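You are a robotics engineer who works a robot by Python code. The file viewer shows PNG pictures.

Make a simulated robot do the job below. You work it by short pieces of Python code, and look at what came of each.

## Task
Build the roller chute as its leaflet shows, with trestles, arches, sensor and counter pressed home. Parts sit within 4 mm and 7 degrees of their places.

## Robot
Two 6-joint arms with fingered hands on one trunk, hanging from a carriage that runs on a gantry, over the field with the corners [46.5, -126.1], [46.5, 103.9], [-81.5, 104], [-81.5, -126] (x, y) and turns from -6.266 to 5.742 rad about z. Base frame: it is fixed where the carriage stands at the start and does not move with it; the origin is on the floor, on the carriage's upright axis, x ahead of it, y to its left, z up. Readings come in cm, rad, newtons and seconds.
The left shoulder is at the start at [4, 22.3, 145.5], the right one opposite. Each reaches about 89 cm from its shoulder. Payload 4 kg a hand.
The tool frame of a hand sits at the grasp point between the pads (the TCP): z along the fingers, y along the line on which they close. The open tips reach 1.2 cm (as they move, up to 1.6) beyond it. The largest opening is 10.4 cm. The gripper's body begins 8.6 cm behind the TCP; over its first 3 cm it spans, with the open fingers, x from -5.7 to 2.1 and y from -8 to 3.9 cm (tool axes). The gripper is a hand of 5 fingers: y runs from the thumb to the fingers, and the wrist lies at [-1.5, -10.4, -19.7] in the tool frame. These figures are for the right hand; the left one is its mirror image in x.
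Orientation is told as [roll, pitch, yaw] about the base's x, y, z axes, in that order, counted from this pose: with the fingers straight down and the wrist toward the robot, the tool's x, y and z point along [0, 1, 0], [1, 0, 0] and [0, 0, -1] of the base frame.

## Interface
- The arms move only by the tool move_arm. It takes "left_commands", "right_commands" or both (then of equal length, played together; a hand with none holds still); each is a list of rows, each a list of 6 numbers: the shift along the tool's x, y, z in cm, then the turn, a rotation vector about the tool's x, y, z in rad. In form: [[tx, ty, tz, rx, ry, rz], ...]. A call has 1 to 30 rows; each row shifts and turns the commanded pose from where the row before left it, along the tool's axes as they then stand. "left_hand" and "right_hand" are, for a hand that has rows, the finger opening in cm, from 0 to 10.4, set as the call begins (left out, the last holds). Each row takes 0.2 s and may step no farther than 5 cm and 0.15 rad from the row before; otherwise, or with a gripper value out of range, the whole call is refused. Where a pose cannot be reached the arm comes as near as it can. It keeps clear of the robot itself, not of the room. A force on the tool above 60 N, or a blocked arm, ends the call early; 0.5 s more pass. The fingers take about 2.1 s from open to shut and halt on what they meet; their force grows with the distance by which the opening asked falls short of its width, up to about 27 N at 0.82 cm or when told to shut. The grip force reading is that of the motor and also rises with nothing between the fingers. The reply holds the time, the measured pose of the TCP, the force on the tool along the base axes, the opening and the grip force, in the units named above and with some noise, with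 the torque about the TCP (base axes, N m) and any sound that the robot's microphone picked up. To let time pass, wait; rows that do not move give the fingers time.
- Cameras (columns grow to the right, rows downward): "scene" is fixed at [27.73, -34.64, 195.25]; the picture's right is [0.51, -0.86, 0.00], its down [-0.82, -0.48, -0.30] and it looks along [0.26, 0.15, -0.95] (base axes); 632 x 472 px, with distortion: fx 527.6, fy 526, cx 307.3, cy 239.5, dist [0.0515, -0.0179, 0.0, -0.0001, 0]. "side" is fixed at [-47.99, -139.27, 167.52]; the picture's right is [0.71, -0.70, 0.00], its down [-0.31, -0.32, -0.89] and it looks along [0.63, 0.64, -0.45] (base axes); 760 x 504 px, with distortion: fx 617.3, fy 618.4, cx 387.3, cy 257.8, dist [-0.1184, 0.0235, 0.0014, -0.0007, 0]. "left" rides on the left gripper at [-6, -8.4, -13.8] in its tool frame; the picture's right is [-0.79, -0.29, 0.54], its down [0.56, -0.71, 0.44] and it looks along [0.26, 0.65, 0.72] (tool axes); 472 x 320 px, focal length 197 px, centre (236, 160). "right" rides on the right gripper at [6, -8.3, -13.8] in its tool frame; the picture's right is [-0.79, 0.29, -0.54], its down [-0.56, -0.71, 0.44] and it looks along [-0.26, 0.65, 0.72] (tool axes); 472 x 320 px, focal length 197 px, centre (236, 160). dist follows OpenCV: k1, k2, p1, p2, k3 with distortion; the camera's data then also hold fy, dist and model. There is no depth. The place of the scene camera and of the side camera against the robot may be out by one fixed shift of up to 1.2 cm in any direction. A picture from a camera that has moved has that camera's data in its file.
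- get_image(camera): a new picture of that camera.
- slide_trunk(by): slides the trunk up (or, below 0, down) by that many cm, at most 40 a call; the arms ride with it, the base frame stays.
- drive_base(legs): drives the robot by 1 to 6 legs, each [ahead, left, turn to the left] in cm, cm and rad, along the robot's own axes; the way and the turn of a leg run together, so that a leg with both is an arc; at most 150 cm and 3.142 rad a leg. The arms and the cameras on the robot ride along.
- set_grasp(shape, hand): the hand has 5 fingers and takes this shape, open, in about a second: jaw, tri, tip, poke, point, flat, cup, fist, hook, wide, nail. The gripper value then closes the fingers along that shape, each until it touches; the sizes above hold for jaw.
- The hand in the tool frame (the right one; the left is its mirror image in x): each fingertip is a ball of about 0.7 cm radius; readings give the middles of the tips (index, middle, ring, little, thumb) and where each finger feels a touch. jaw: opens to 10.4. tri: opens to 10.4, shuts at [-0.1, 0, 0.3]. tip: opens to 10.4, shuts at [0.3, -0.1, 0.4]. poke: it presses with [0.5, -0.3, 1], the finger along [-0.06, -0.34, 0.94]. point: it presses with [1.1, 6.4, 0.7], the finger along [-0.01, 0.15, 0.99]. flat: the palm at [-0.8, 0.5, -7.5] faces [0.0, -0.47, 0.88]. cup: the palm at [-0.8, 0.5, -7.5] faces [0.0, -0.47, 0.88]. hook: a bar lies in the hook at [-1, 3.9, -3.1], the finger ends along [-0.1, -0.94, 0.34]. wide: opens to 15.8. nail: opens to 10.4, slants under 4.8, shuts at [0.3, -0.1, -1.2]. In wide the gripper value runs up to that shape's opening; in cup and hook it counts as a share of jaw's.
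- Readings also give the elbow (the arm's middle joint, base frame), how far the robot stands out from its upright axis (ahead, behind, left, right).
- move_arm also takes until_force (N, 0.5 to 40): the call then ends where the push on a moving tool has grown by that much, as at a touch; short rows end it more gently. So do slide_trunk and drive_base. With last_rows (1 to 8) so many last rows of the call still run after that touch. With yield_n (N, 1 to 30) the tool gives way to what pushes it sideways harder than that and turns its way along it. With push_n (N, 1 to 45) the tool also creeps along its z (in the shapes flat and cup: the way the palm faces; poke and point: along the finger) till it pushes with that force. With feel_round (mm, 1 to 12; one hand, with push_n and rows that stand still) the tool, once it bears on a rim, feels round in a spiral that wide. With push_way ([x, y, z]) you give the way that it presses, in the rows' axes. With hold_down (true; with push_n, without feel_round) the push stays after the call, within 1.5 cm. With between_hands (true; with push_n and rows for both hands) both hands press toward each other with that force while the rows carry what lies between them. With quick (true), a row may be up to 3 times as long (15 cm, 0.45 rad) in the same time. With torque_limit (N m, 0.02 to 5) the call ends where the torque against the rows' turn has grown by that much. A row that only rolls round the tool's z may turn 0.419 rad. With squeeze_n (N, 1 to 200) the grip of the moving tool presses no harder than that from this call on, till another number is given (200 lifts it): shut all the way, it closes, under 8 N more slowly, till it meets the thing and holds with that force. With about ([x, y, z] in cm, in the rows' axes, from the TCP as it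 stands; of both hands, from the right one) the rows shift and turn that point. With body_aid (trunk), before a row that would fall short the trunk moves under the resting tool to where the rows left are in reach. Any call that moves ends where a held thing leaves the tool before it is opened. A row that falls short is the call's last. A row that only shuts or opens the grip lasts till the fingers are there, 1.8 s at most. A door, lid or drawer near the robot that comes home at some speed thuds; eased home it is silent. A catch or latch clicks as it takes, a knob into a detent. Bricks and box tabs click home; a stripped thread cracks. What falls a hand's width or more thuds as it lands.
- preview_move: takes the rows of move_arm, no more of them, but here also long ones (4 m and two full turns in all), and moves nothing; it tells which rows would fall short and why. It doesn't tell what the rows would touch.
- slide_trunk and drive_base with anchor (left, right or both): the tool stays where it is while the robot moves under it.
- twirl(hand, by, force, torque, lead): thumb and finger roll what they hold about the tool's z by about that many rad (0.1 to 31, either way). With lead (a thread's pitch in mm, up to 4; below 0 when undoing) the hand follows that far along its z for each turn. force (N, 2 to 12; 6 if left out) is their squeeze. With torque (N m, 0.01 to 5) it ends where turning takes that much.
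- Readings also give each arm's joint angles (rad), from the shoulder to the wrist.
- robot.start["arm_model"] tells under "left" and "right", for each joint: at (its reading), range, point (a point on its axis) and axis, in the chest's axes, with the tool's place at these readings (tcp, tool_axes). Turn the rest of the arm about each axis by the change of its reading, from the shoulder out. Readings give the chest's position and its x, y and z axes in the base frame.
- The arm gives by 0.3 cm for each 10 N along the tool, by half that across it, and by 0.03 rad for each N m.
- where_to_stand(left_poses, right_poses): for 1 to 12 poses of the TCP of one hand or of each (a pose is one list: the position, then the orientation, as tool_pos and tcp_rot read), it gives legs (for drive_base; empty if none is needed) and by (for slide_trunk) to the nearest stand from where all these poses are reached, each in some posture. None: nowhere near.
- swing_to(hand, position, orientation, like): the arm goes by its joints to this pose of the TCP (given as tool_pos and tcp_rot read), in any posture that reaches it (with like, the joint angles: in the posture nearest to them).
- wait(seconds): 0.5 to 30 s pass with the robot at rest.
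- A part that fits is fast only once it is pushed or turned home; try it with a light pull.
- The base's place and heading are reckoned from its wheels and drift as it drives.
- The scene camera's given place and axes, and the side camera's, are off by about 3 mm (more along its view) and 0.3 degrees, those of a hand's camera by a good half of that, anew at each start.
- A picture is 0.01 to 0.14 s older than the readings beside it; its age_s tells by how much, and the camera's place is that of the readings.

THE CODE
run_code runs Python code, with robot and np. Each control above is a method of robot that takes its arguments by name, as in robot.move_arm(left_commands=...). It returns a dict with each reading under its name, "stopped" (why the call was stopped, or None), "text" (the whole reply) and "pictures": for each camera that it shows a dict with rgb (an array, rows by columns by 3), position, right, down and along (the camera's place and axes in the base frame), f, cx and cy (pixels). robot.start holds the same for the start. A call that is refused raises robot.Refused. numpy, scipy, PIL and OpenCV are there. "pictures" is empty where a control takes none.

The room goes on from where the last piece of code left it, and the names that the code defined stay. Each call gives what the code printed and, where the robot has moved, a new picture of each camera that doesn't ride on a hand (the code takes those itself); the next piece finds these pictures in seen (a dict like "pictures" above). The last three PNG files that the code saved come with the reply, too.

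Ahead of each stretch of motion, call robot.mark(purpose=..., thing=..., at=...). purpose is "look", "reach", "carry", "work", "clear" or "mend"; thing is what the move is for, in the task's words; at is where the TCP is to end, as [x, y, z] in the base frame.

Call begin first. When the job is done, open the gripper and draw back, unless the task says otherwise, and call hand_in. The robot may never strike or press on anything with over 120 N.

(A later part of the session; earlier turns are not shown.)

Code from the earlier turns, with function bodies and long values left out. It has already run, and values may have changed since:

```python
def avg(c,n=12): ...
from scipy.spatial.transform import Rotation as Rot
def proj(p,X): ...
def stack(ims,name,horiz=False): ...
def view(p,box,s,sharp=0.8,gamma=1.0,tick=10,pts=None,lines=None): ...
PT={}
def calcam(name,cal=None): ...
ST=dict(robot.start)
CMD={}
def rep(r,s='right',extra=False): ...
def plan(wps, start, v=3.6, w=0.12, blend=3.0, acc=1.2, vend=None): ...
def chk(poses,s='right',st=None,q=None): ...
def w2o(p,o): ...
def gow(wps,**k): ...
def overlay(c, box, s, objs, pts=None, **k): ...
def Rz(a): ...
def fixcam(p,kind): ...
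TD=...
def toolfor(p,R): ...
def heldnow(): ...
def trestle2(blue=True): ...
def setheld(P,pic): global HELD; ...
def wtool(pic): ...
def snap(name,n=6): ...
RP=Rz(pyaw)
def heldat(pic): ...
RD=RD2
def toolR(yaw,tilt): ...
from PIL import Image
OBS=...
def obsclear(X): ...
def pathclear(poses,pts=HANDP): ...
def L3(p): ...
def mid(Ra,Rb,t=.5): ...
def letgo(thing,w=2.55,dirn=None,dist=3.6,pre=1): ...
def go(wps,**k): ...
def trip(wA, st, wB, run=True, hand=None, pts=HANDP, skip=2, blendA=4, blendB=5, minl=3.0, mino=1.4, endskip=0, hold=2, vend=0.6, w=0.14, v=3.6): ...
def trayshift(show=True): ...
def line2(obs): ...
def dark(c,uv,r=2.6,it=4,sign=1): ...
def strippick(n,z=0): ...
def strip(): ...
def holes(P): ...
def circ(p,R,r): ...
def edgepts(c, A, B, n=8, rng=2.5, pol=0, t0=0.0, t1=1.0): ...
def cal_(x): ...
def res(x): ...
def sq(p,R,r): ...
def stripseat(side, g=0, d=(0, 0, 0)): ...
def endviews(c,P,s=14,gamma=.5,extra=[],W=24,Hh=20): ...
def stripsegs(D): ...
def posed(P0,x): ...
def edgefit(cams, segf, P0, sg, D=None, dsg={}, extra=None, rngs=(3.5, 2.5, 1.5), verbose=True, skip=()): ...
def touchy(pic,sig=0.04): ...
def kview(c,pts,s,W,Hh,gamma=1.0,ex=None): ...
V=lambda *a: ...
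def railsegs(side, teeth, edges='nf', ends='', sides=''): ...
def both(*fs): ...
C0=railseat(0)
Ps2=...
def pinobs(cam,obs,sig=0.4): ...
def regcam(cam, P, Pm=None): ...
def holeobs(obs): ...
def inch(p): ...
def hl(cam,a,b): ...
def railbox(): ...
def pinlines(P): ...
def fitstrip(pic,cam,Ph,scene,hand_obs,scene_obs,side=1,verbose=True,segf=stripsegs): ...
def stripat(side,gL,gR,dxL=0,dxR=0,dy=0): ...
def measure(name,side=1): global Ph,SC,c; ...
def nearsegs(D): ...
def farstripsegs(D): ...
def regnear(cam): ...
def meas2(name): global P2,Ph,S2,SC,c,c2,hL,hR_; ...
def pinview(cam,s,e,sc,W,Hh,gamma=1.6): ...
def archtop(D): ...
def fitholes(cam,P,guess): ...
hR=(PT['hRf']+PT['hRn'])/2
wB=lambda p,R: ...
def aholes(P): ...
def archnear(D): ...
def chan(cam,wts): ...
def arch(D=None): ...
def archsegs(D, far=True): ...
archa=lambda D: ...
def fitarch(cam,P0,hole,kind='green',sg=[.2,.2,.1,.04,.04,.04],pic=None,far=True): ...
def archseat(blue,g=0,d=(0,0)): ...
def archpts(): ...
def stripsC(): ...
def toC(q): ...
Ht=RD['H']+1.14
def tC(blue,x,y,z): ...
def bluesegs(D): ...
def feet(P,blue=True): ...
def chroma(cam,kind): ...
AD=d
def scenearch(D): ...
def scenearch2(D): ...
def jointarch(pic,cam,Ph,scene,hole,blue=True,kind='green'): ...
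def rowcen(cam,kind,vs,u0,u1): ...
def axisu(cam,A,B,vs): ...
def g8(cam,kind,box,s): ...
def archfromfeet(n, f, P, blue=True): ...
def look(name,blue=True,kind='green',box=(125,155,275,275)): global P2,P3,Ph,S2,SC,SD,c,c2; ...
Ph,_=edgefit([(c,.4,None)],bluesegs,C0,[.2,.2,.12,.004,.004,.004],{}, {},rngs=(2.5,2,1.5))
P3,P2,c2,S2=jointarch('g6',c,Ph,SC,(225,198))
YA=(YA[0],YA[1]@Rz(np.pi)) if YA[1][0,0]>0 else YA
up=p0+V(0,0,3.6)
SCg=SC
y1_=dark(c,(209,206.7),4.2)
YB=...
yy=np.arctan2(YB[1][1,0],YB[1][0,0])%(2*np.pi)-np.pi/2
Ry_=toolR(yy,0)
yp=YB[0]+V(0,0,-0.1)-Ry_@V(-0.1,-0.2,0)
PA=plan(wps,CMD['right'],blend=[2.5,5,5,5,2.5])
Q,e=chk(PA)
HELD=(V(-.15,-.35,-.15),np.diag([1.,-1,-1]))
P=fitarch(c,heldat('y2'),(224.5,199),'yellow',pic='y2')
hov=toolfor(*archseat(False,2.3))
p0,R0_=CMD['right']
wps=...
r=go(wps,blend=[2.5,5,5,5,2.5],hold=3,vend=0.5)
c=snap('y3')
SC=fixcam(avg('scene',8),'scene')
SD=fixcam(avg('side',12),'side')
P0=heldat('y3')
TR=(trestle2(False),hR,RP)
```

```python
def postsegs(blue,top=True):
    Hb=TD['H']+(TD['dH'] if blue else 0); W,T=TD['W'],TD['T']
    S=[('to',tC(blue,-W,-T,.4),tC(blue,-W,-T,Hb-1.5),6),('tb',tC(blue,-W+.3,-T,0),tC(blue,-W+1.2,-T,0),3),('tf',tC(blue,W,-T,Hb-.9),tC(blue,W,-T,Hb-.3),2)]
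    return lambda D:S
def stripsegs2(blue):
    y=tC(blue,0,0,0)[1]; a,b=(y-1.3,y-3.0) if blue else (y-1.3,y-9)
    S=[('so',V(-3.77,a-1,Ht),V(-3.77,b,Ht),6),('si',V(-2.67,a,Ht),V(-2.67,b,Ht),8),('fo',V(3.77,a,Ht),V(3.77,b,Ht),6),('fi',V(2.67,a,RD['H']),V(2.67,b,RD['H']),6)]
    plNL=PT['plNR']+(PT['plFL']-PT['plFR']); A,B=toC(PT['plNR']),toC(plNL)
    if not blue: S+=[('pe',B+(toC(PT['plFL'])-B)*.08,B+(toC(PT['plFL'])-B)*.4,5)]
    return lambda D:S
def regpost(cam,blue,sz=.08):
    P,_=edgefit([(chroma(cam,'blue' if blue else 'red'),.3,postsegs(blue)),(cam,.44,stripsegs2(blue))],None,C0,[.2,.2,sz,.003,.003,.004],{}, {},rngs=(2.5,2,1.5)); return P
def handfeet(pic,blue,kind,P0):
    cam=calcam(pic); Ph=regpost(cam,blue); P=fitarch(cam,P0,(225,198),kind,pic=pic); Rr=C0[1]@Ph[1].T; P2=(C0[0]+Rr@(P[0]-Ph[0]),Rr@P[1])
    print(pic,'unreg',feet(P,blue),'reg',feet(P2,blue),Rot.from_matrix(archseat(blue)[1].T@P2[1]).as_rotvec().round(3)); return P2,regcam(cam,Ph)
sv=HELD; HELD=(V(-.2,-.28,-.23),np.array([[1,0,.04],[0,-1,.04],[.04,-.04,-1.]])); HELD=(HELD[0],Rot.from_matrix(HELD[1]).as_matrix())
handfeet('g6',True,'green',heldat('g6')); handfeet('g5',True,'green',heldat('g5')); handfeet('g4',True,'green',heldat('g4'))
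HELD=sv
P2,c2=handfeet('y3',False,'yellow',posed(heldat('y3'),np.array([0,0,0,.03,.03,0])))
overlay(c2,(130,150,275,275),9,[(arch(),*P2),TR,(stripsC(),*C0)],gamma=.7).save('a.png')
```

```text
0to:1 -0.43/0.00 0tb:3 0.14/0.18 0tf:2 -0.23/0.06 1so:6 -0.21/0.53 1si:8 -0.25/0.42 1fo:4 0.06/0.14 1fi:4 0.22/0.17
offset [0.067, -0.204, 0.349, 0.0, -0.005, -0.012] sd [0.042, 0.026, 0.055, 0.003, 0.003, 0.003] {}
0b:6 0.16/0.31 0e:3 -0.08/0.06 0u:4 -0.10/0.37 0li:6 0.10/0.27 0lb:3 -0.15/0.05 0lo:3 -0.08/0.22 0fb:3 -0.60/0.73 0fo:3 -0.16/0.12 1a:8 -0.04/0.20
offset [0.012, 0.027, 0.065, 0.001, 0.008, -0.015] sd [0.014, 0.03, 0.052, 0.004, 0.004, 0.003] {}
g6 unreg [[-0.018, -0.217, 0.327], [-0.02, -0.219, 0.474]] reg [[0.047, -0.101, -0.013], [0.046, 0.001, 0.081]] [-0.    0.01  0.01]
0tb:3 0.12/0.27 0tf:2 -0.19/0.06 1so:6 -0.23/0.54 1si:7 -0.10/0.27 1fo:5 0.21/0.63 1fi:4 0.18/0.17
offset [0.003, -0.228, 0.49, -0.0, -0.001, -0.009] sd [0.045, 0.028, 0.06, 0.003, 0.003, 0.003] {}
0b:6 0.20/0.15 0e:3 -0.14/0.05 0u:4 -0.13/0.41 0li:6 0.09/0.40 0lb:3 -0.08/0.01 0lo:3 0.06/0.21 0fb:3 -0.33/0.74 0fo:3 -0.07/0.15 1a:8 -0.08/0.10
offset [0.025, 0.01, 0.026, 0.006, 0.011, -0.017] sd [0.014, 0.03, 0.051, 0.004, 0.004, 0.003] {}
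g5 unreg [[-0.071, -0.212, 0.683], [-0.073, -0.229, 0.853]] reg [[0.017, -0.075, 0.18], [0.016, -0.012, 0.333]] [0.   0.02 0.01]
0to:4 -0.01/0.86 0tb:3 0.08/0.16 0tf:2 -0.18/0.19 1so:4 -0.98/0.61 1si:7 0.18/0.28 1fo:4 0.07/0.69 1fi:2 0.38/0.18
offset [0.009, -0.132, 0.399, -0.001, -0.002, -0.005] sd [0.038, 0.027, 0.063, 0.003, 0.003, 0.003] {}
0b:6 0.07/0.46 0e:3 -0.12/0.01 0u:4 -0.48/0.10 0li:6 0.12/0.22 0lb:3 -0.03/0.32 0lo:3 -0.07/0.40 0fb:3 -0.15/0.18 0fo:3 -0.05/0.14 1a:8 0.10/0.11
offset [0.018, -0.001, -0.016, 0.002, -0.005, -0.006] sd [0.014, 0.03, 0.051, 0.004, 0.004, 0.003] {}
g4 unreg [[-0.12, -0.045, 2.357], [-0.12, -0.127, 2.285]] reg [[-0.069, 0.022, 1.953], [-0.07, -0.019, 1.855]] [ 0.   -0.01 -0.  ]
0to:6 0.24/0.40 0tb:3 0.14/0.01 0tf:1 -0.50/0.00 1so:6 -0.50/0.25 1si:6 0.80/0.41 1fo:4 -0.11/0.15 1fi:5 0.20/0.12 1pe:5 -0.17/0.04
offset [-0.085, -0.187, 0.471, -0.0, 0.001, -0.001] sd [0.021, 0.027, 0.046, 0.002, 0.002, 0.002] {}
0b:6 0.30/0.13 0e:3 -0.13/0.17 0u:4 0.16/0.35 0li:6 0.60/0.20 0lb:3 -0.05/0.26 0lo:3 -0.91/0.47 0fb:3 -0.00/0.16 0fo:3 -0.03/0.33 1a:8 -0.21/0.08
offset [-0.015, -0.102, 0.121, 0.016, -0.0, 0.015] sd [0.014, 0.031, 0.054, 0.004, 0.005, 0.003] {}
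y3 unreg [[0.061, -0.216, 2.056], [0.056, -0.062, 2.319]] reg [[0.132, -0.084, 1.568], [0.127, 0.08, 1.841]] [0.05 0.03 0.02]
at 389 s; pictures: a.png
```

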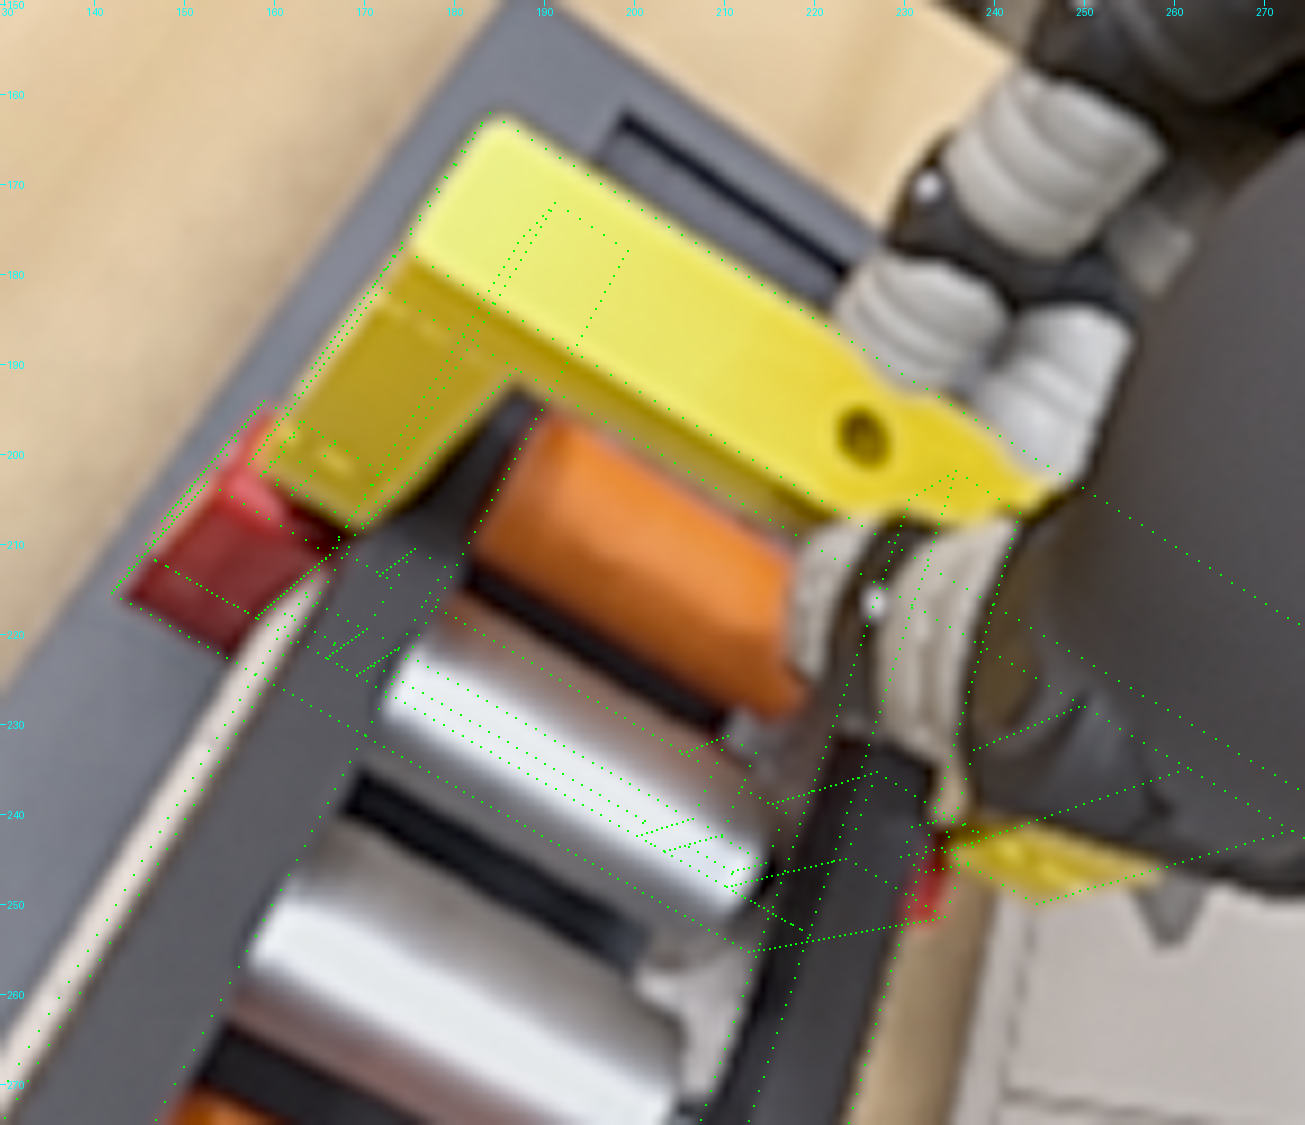

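```python
def debias(P2,blue):
    n,f=feet(P2,blue); return archfromfeet(V(*n)+V(-.03,.09,.12),V(*f)+V(-.03,0,.05),P2,blue)
Pm=debias(P2,False); print(feet(Pm,False)); setheld(Pm,'y3'); CMD['right']=w2o(*wtool('y3'))
r=gow([toolfor(*archseat(False,1.85)),toolfor(*archseat(False,1.2))],v=0.35,w=0.02,blend=0.1,hold=2,until_force=4)
c=snap('y4'); print('by arm',feet(heldat('y4'),False))
P2,c2=handfeet('y4',False,'yellow',posed(heldat('y4'),np.array([0,.1,.3,0,0,0]))); print(feet(debias(P2,False),False))
overlay(c2,(130,150,275,275),9,[(arch(),*P2),TR,(stripsC(),*C0)],gamma=.7).save('a.png')
SD=fixcam(avg('side',12),'side'); overlay(SD,(262,195,316,257),14,[(arch(),*debias(P2,False)),TR],gamma=.7).save('b.png')
```

```text
[[0.101, 0.006, 1.688], [0.098, 0.08, 1.891]]
t 390.1 stop None pos [56.23, 12.95, 93.57] rot [0.014, -0.037, 1.515] F [0.4, 0.1, 0.1] T [-0.01, 0.04, -0.02] w 1.0 g 21.7 q [ 0.75 -0.16  0.69  0.45 -1.02 -0.98]
    right_mean force [0.18, -0.08, -0.21]
    right_touch [[0.52, 0.64, 0.44], [-1.09, 0.58, 0.3], None, None, [-0.03, -1.03, 0.38]]
    right joints allow a turn about the tool's z of [0.698, -0.175]
   err mm [-0.16 -0.34  0.27] mrad [-3.35 -4.97 -2.13]
by arm [[0.015, -0.043, 1.205], [0.014, -0.062, 1.253]]
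0to:6 0.00/0.32 0tb:3 0.01/0.04 0tf:2 0.73/1.54 1so:6 -0.71/0.56 1si:4 0.84/0.42 1fo:4 -0.05/0.09 1fi:5 0.30/0.17 1pe:5 -0.09/0.09
offset [0.006, -0.181, 0.375, -0.001, -0.003, 0.001] sd [0.021, 0.027, 0.043, 0.002, 0.002, 0.002] {}
0b:6 0.48/0.11 0e:3 -0.19/0.11 0u:5 -0.80/0.92 0li:6 0.68/0.12 0lb:3 0.00/0.06 0lo:3 -0.53/0.05 0fb:3 0.01/0.13 0fo:3 0.08/0.20 1a:8 -0.06/0.04
offset [0.071, 0.113, 0.084, -0.003, 0.01, 0.007] sd [0.014, 0.031, 0.053, 0.004, 0.005, 0.003] {}
y4 unreg [[-0.001, -0.273, 1.542], [-0.002, -0.225, 1.685]] reg [[0.015, -0.126, 1.169], [0.014, -0.091, 1.29]] [-0.    0.01  0.  ]
[[-0.015, -0.036, 1.289], [-0.016, -0.091, 1.34]]
at 390 s; pictures: scene, side, a.png, b.png
```

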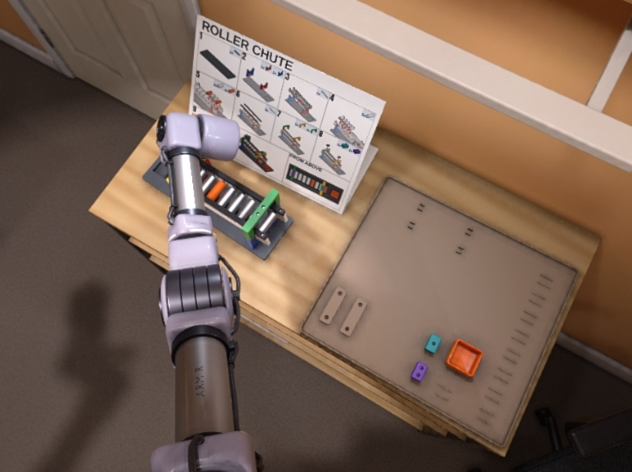

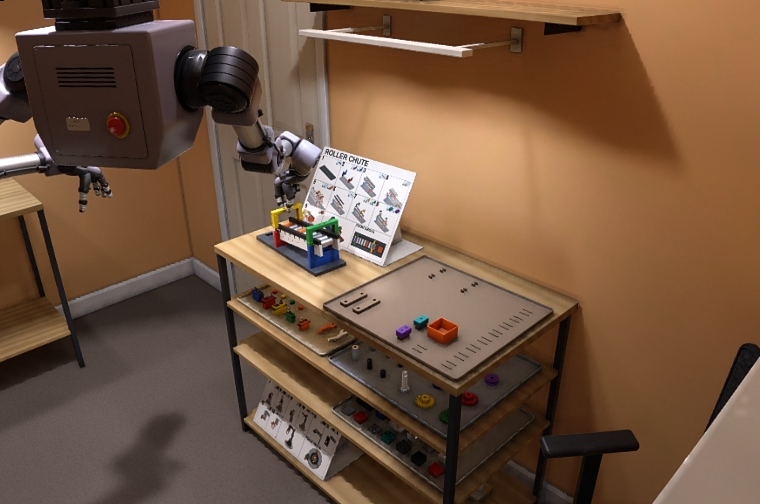

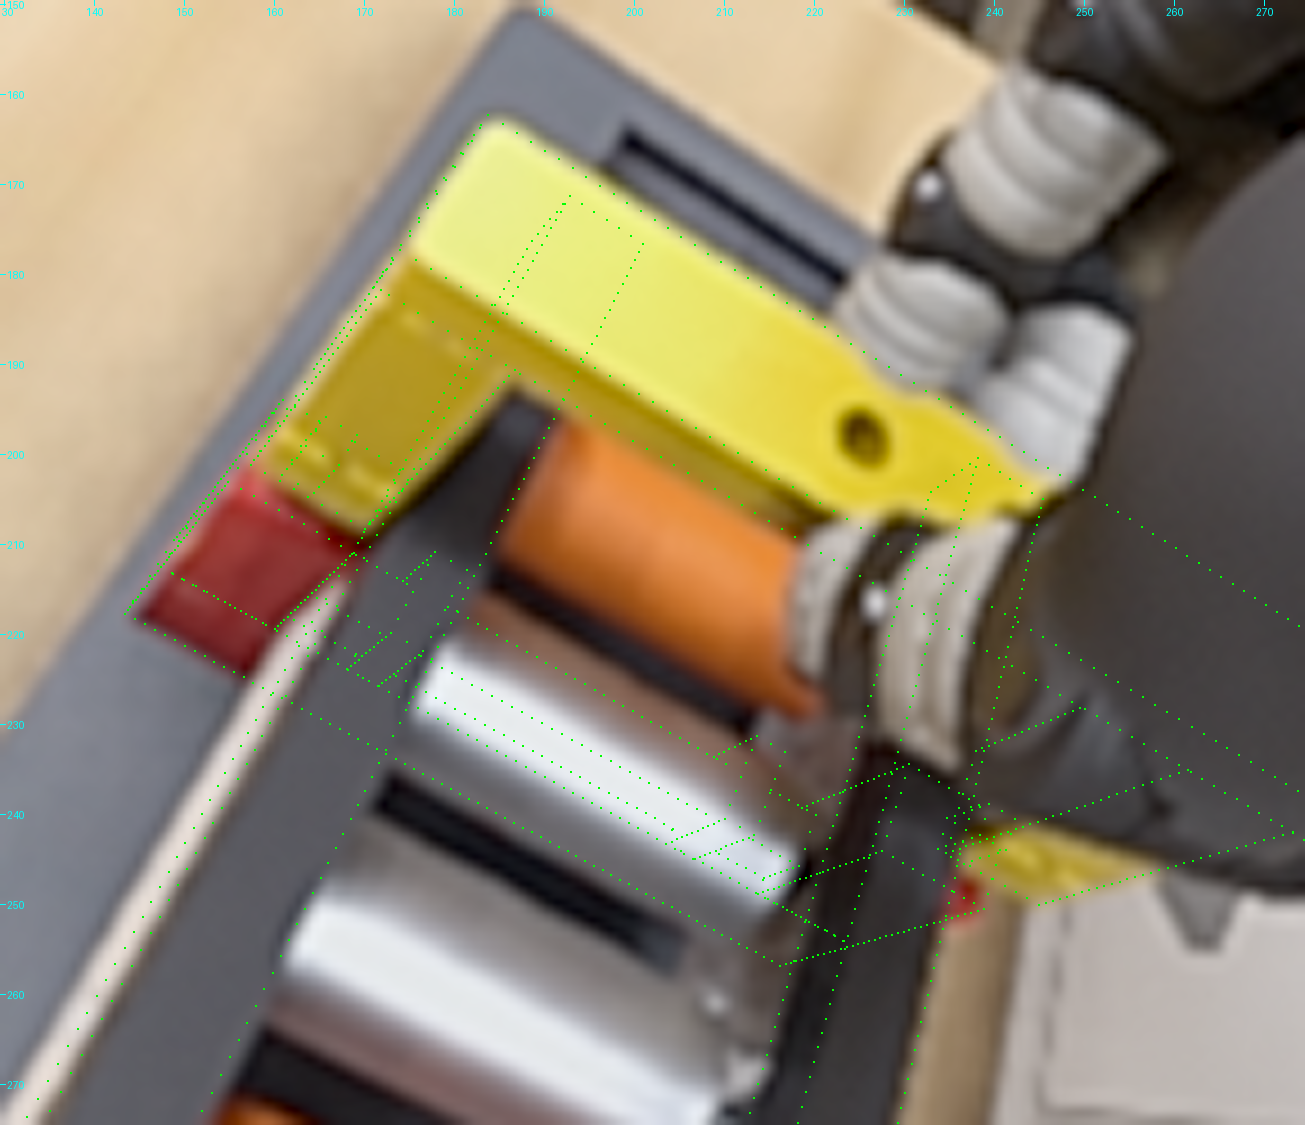

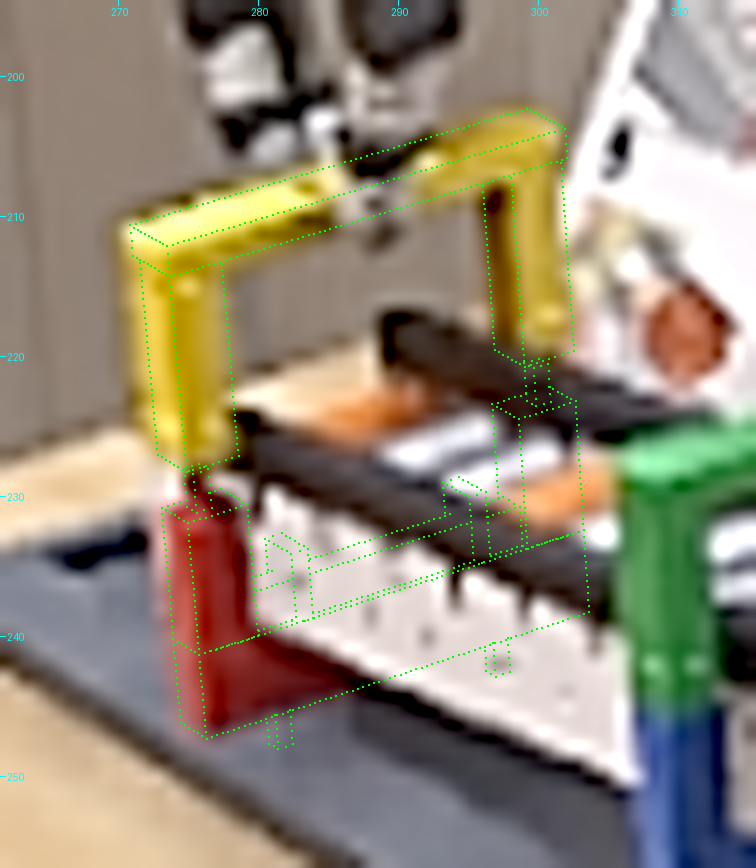

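```python
Pm=debias(P2,False); setheld(Pm,'y4'); CMD['right']=w2o(*wtool('y4'))
p0,R0_=CMD['right']
r=go([(p0+V(0,0.02,-0.9),R0_)],v=0.3,until_force=4)
print(feet(heldnow(),False))
if not r['stopped']:
    robot.mark(purpose='work',thing='yellow arch',at=L3(CMD['right'][0]-V(0,0,.4)))
    p0,R0_=CMD['right']; r=go([(p0-V(0,0,1.2),R0_)],v=0.15,until_force=12); print(feet(heldnow(),False))
c=snap('y5'); P2,c2=handfeet('y5',False,'yellow',posed(heldat('y5'),np.array([0,.1,.3,0,0,0])))
view(c2,(130,150,275,275),8,gamma=.7).save('a.png')
SD=fixcam(avg('side',12),'side'); overlay(SD,(262,195,316,257),14,[(arch(),*archseat(False)),TR],gamma=.7).save('b.png')
```

```text
t 391.4 stop stopped in row 4 (right hand): the force on the tool changed by as much as was asked; the commanded pose now lies on the row's line, as far along as the tool got pos [56.39, 13.0, 93.29] rot [0.016, -0.037, 1.515] F [0.0, 0.3, 1.1] T [-0.02, 0.01, 0.0] w 1.0 g 21.7 q [ 0.77 -0.15  0.66  0.46 -1.   -0.99]
    right_touch [[0.54, 0.56, 0.33], [-0.97, 0.68, 0.35], None, None, [-0.02, -1.03, 0.27]]
    right joints allow a turn about the tool's z of [0.698, -0.175]
    stopped in row 4 (right hand) the force on the tool changed by as much as was asked; the commanded pose now lies on the row's line, as far along as the tool got
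[[0.108, -0.055, 0.967], [0.108, -0.11, 1.002]]
0to:6 -0.02/0.24 0tb:3 -0.11/0.01 0tf:1 1.40/0.00 1so:6 -0.78/0.55 1si:4 0.75/0.21 1fo:4 0.03/0.05 1fi:5 0.32/0.22 1pe:5 -0.08/0.13
offset [0.107, -0.149, 0.356, -0.002, -0.004, 0.007] sd [0.024, 0.031, 0.044, 0.002, 0.003, 0.003] {}
0b:6 0.40/0.08 0e:3 -0.18/0.12 0u:3 -1.18/0.19 0li:6 0.79/0.12 0lb:3 0.05/0.12 0lo:3 -0.63/0.05 0fb:3 0.07/0.10 0fo:3 0.11/0.24 1a:8 -0.04/0.01
offset [0.043, 0.097, 0.04, 0.01, -0.0, 0.014] sd [0.014, 0.031, 0.052, 0.004, 0.005, 0.003] {}
y5 unreg [[0.063, -0.368, 1.308], [0.062, -0.297, 1.341]] reg [[0.035, -0.229, 0.976], [0.035, -0.226, 0.978]] [0.01 0.   0.  ]
at 391 s; pictures: scene, side, a.png, b.png
```

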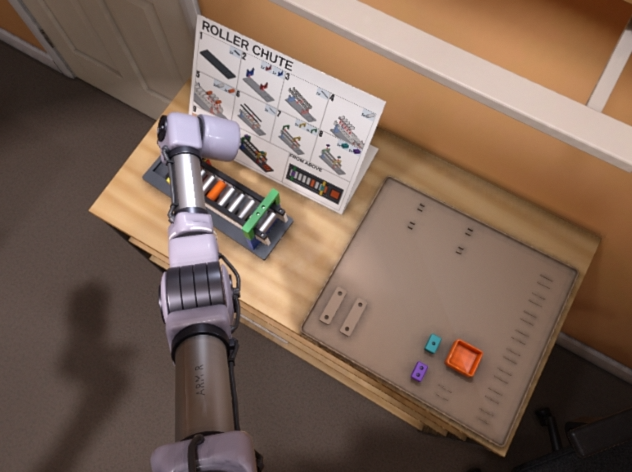

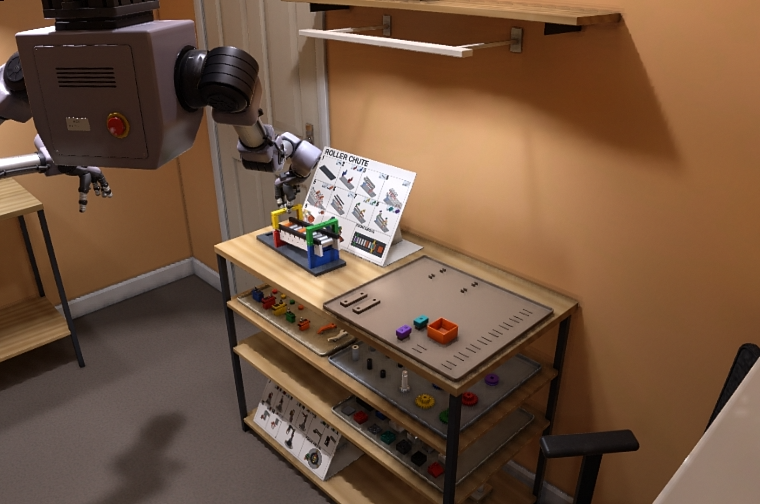

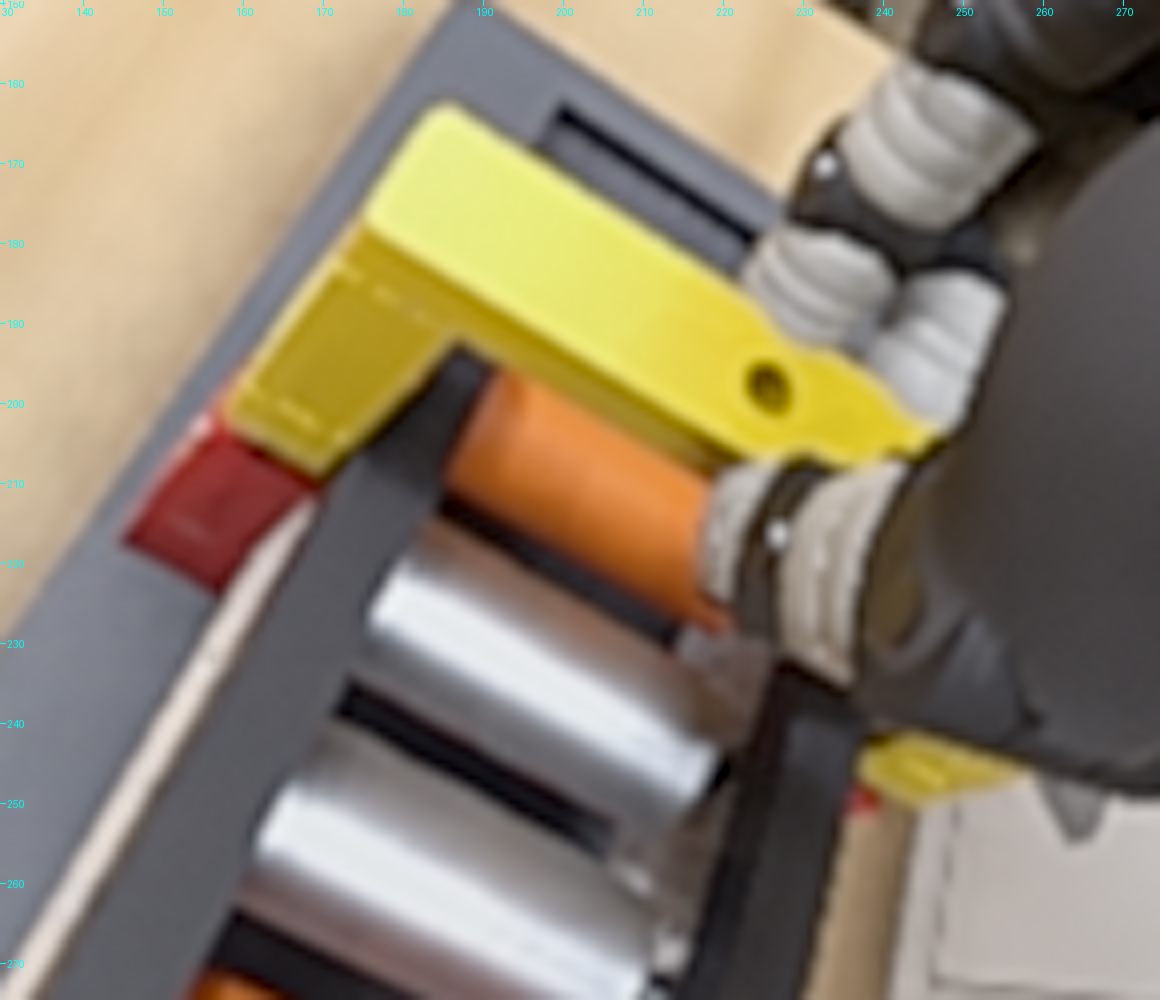

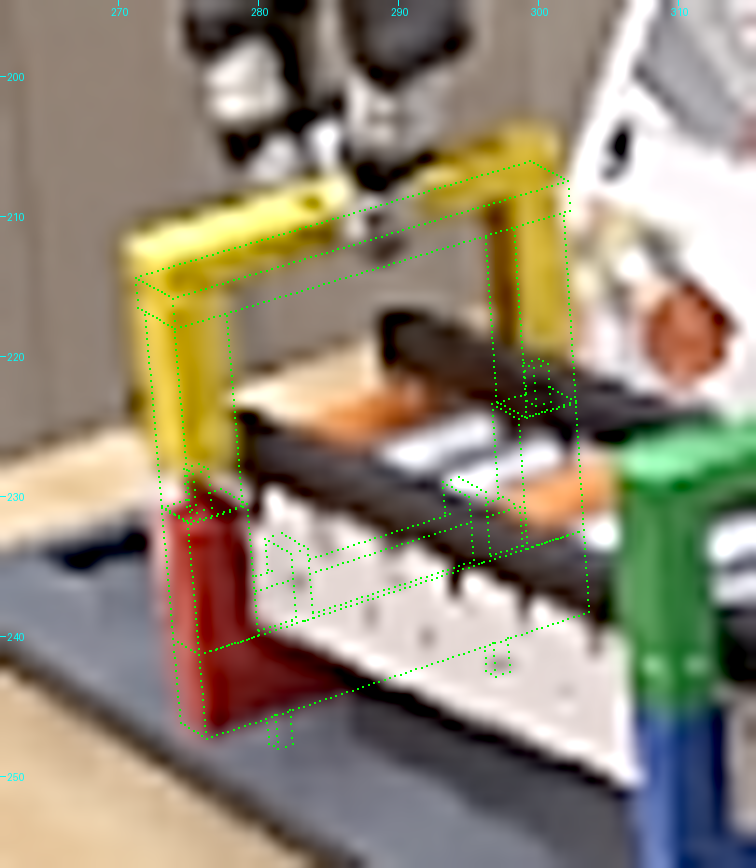

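```python
p0,R0_=CMD['right']; d=RP@V(-0.05,0.16,0)
r=go([(p0+d+V(0,0,0.08),R0_),(p0+d+V(0,0,-0.65),R0_)],v=0.2,blend=0.03,until_force=4)
print(feet(heldnow(),False))
if not r['stopped']:
    robot.mark(purpose='work',thing='yellow arch',at=L3(CMD['right'][0]-V(0,0,.35)))
    p0,R0_=CMD['right']; r=go([(p0-V(0,0,1.2),R0_)],v=0.15,until_force=12); print(feet(heldnow(),False))
c=snap('y6'); P2,c2=handfeet('y6',False,'yellow',posed(heldat('y6'),np.array([0,.1,.3,0,0,0])))
view(c2,(130,150,275,275),8,gamma=.7).save('a.png')
SD=fixcam(avg('side',12),'side'); overlay(SD,(262,195,316,257),14,[(arch(),*archseat(False)),TR],gamma=.7).save('b.png')
```

```text
t 392.8 stop stopped in row 5 (right hand): the force on the tool changed by as much as was asked; the commanded pose now lies on the row's line, as far along as the tool got pos [56.11, 13.18, 93.18] rot [0.015, -0.034, 1.514] F [-1.4, -1.1, 1.7] T [-0.06, 0.0, -0.03] w 0.94 g 22.2 q [ 0.77 -0.16  0.64  0.46 -0.99 -0.99]
    right_touch [[0.6, 0.69, 0.37], [-1.04, 0.58, 0.28], None, None, [-0.03, -0.96, 0.25]]
    right joints allow a turn about the tool's z of [0.698, 0.0]
    stopped in row 5 (right hand) the force on the tool changed by as much as was asked; the commanded pose now lies on the row's line, as far along as the tool got
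[[-0.186, 0.145, 0.859], [-0.186, 0.09, 0.902]]
0to:6 0.07/0.29 0tb:3 0.03/0.10 0tf:2 0.72/1.46 1so:6 -0.78/0.54 1si:5 0.80/0.34 1fo:4 0.06/0.43 1fi:4 0.36/0.17 1pe:5 -0.20/0.05
offset [-0.101, -0.217, 0.452, -0.002, -0.001, 0.002] sd [0.021, 0.026, 0.046, 0.002, 0.002, 0.002] {}
0b:6 0.43/0.07 0e:3 -0.19/0.11 0u:5 -0.94/0.80 0li:6 0.77/0.13 0lb:3 0.01/0.05 0lo:3 -0.49/0.05 0fb:3 0.08/0.11 0fo:3 0.13/0.10 1a:8 -0.03/0.04
offset [0.04, 0.056, 0.029, 0.051, 0.022, 0.027] sd [0.014, 0.03, 0.052, 0.004, 0.005, 0.003] {}
y6 unreg [[-0.102, -0.42, 1.101], [-0.107, -0.222, 1.338]] reg [[0.021, -0.245, 0.654], [0.016, -0.065, 0.881]] [0.05 0.03 0.02]
at 393 s; pictures: scene, side, a.png, b.png
```

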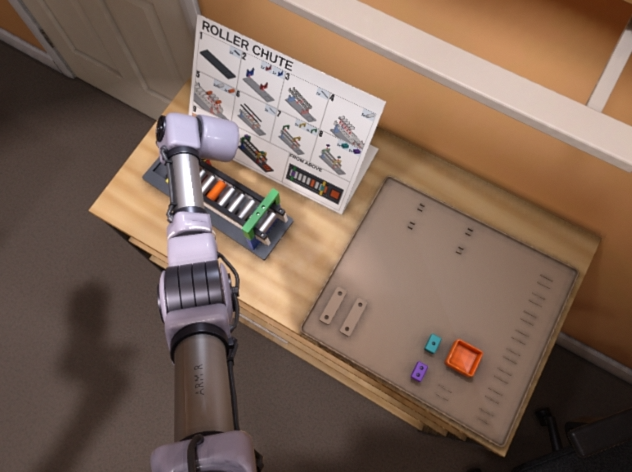

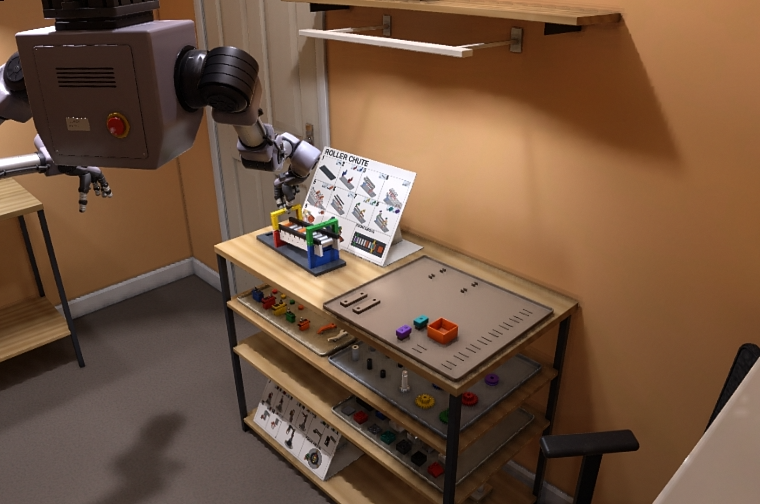

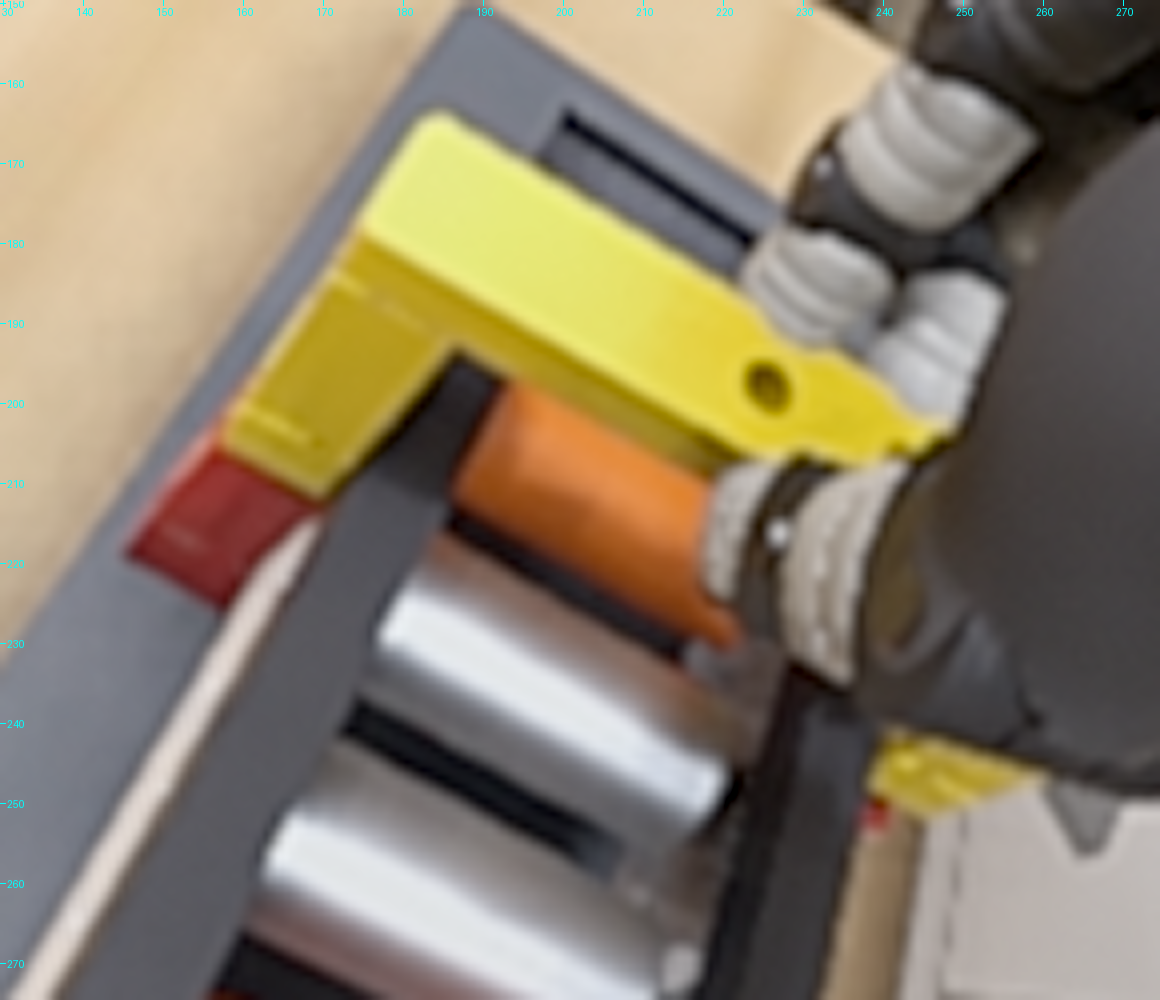

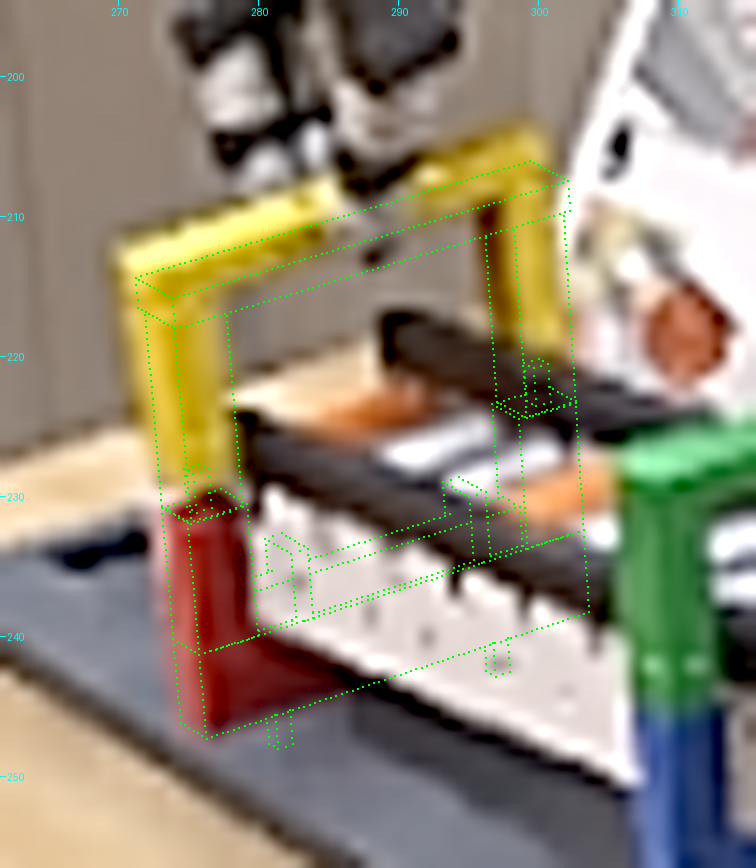

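```python
p0,R0_=CMD['right']; print(p0, ST['right_tool_pos']); d=RP@V(0.10,-0.15,0)
r=go([(p0+d,R0_),(p0+d+V(0,0,-0.55),R0_)],v=0.15,blend=0.03,until_force=4,hold=1)
print(feet(heldnow(),False))
c=snap('y7'); P2,c2=handfeet('y7',False,'yellow',posed(heldat('y7'),np.array([0,.1,.3,0.02,0.01,0.01])))
view(c2,(130,150,275,275),8,gamma=.7).save('a.png')
SD=fixcam(avg('side',12),'side'); overlay(SD,(262,195,316,257),14,[(arch(),*archseat(False)),TR],gamma=.7).save('b.png')
```

```text
[56.1  13.2  93.19] [56.11, 13.18, 93.18]
t 394.1 stop stopped in row 4 (right hand): the force on the tool changed by as much as was asked; the commanded pose now lies on the row's line, as far along as the tool got pos [56.27, 13.08, 93.12] rot [0.018, -0.036, 1.515] F [-2.6, -0.6, 1.3] T [-0.03, 0.01, 0.02] w 0.94 g 22.4 q [ 0.77 -0.15  0.65  0.46 -1.   -0.99]
    right_touch [[0.55, 0.59, 0.46], [-0.97, 0.49, 0.26], None, None, [0.03, -1.01, 0.26]]
    right joints allow a turn about the tool's z of [0.698, 0.0]
    stopped in row 4 (right hand) the force on the tool changed by as much as was asked; the commanded pose now lies on the row's line, as far along as the tool got
[[-0.033, -0.004, 0.833], [-0.033, -0.056, 0.864]]
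0to:6 -0.04/0.27 0tb:3 -0.24/0.16 0tf:2 0.45/0.09 1so:4 -0.91/0.49 1si:4 0.47/0.27 1fo:5 -0.09/0.48 1fi:4 0.68/0.36 1pe:5 -0.02/0.18
offset [0.146, -0.085, 0.234, -0.002, -0.006, 0.017] sd [0.023, 0.025, 0.044, 0.002, 0.003, 0.002] {}
0b:6 0.38/0.10 0e:3 -0.15/0.01 0u:3 -0.62/0.79 0li:6 0.63/0.08 0lb:3 0.01/0.12 0lo:3 -0.53/0.15 0fb:3 0.08/0.07 0fo:3 0.09/0.19 1a:8 -0.12/0.03
offset [0.085, 0.06, 0.026, 0.011, 0.014, 0.011] sd [0.014, 0.031, 0.051, 0.004, 0.005, 0.003] {}
y7 unreg [[0.021, -0.436, 1.053], [0.016, -0.294, 1.306]] reg [[0.049, -0.302, 0.855], [0.046, -0.318, 1.069]] [ 0.03  0.02 -0.  ]
at 394 s; pictures: scene, side, a.png, b.png
```

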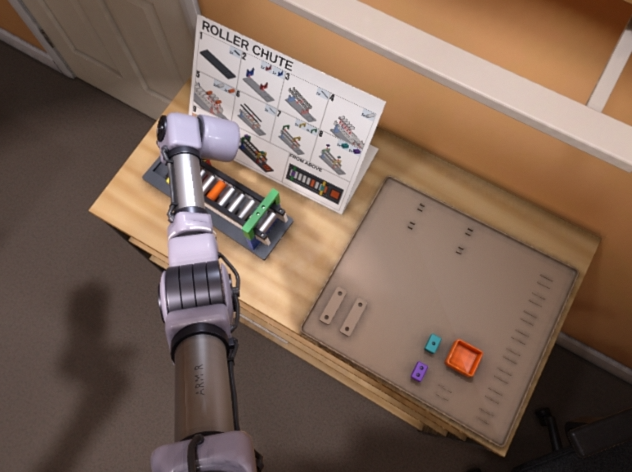

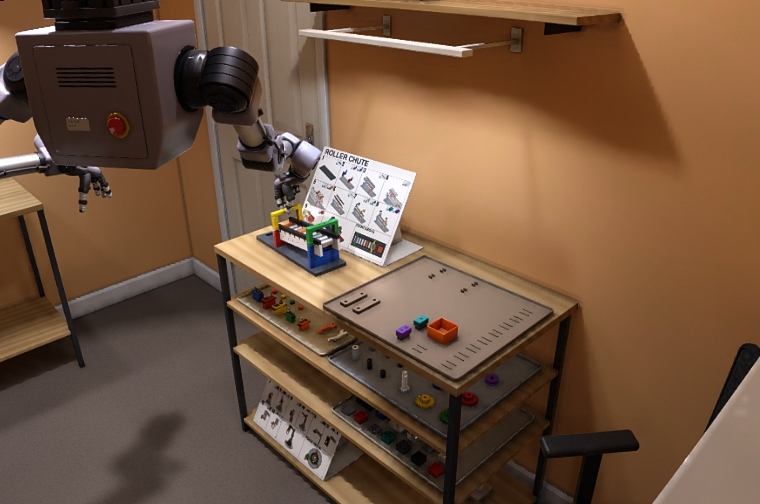

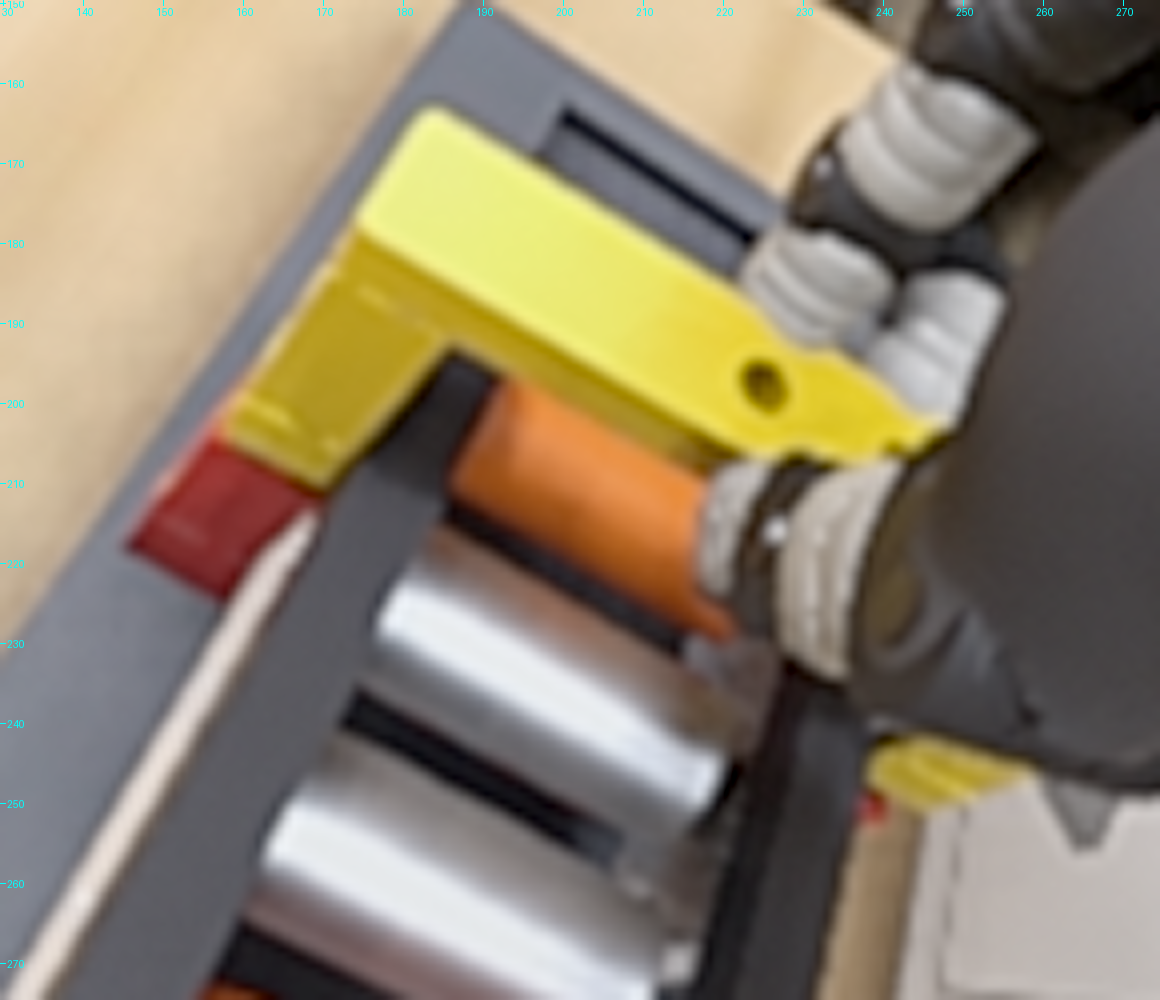

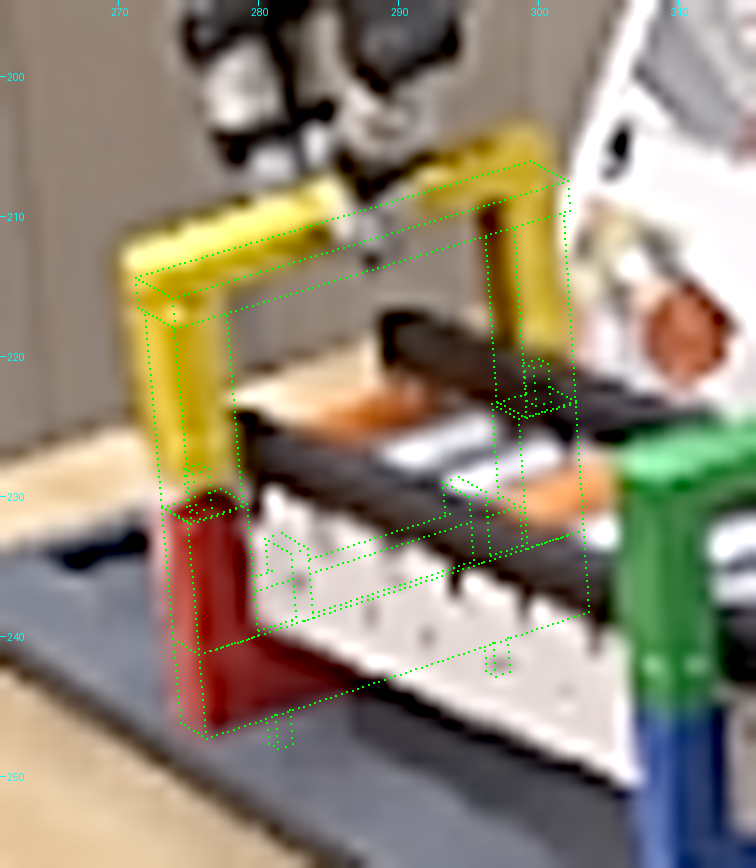

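```python
SC=fixcam(avg('scene',12),'scene'); S2=regcam(SC,Ps2); S2g=regcam(SCg,Ps2)
stack([overlay(S2,(192,144,218,172),26,[(arch(),*archseat(False,.9))],gamma=.7),overlay(S2g,(192,144,218,172),26,[TR],gamma=.7)],'a.png',True)
ims=[view(calcam(k),(226,234,262,258),16,gamma=.7,tick=5) for k in('y3','y4','y5','y6','y7','g4','g5','g6')]
W_,H_=ims[0].size; o=Image.new('RGB',(W_*3,H_*3))
for i,im in enumerate(ims): o.paste(im,((i%3)*W_,(i//3)*H_))
o.save('b.png')
```

```text
at 394 s; pictures: a.png, b.png
```

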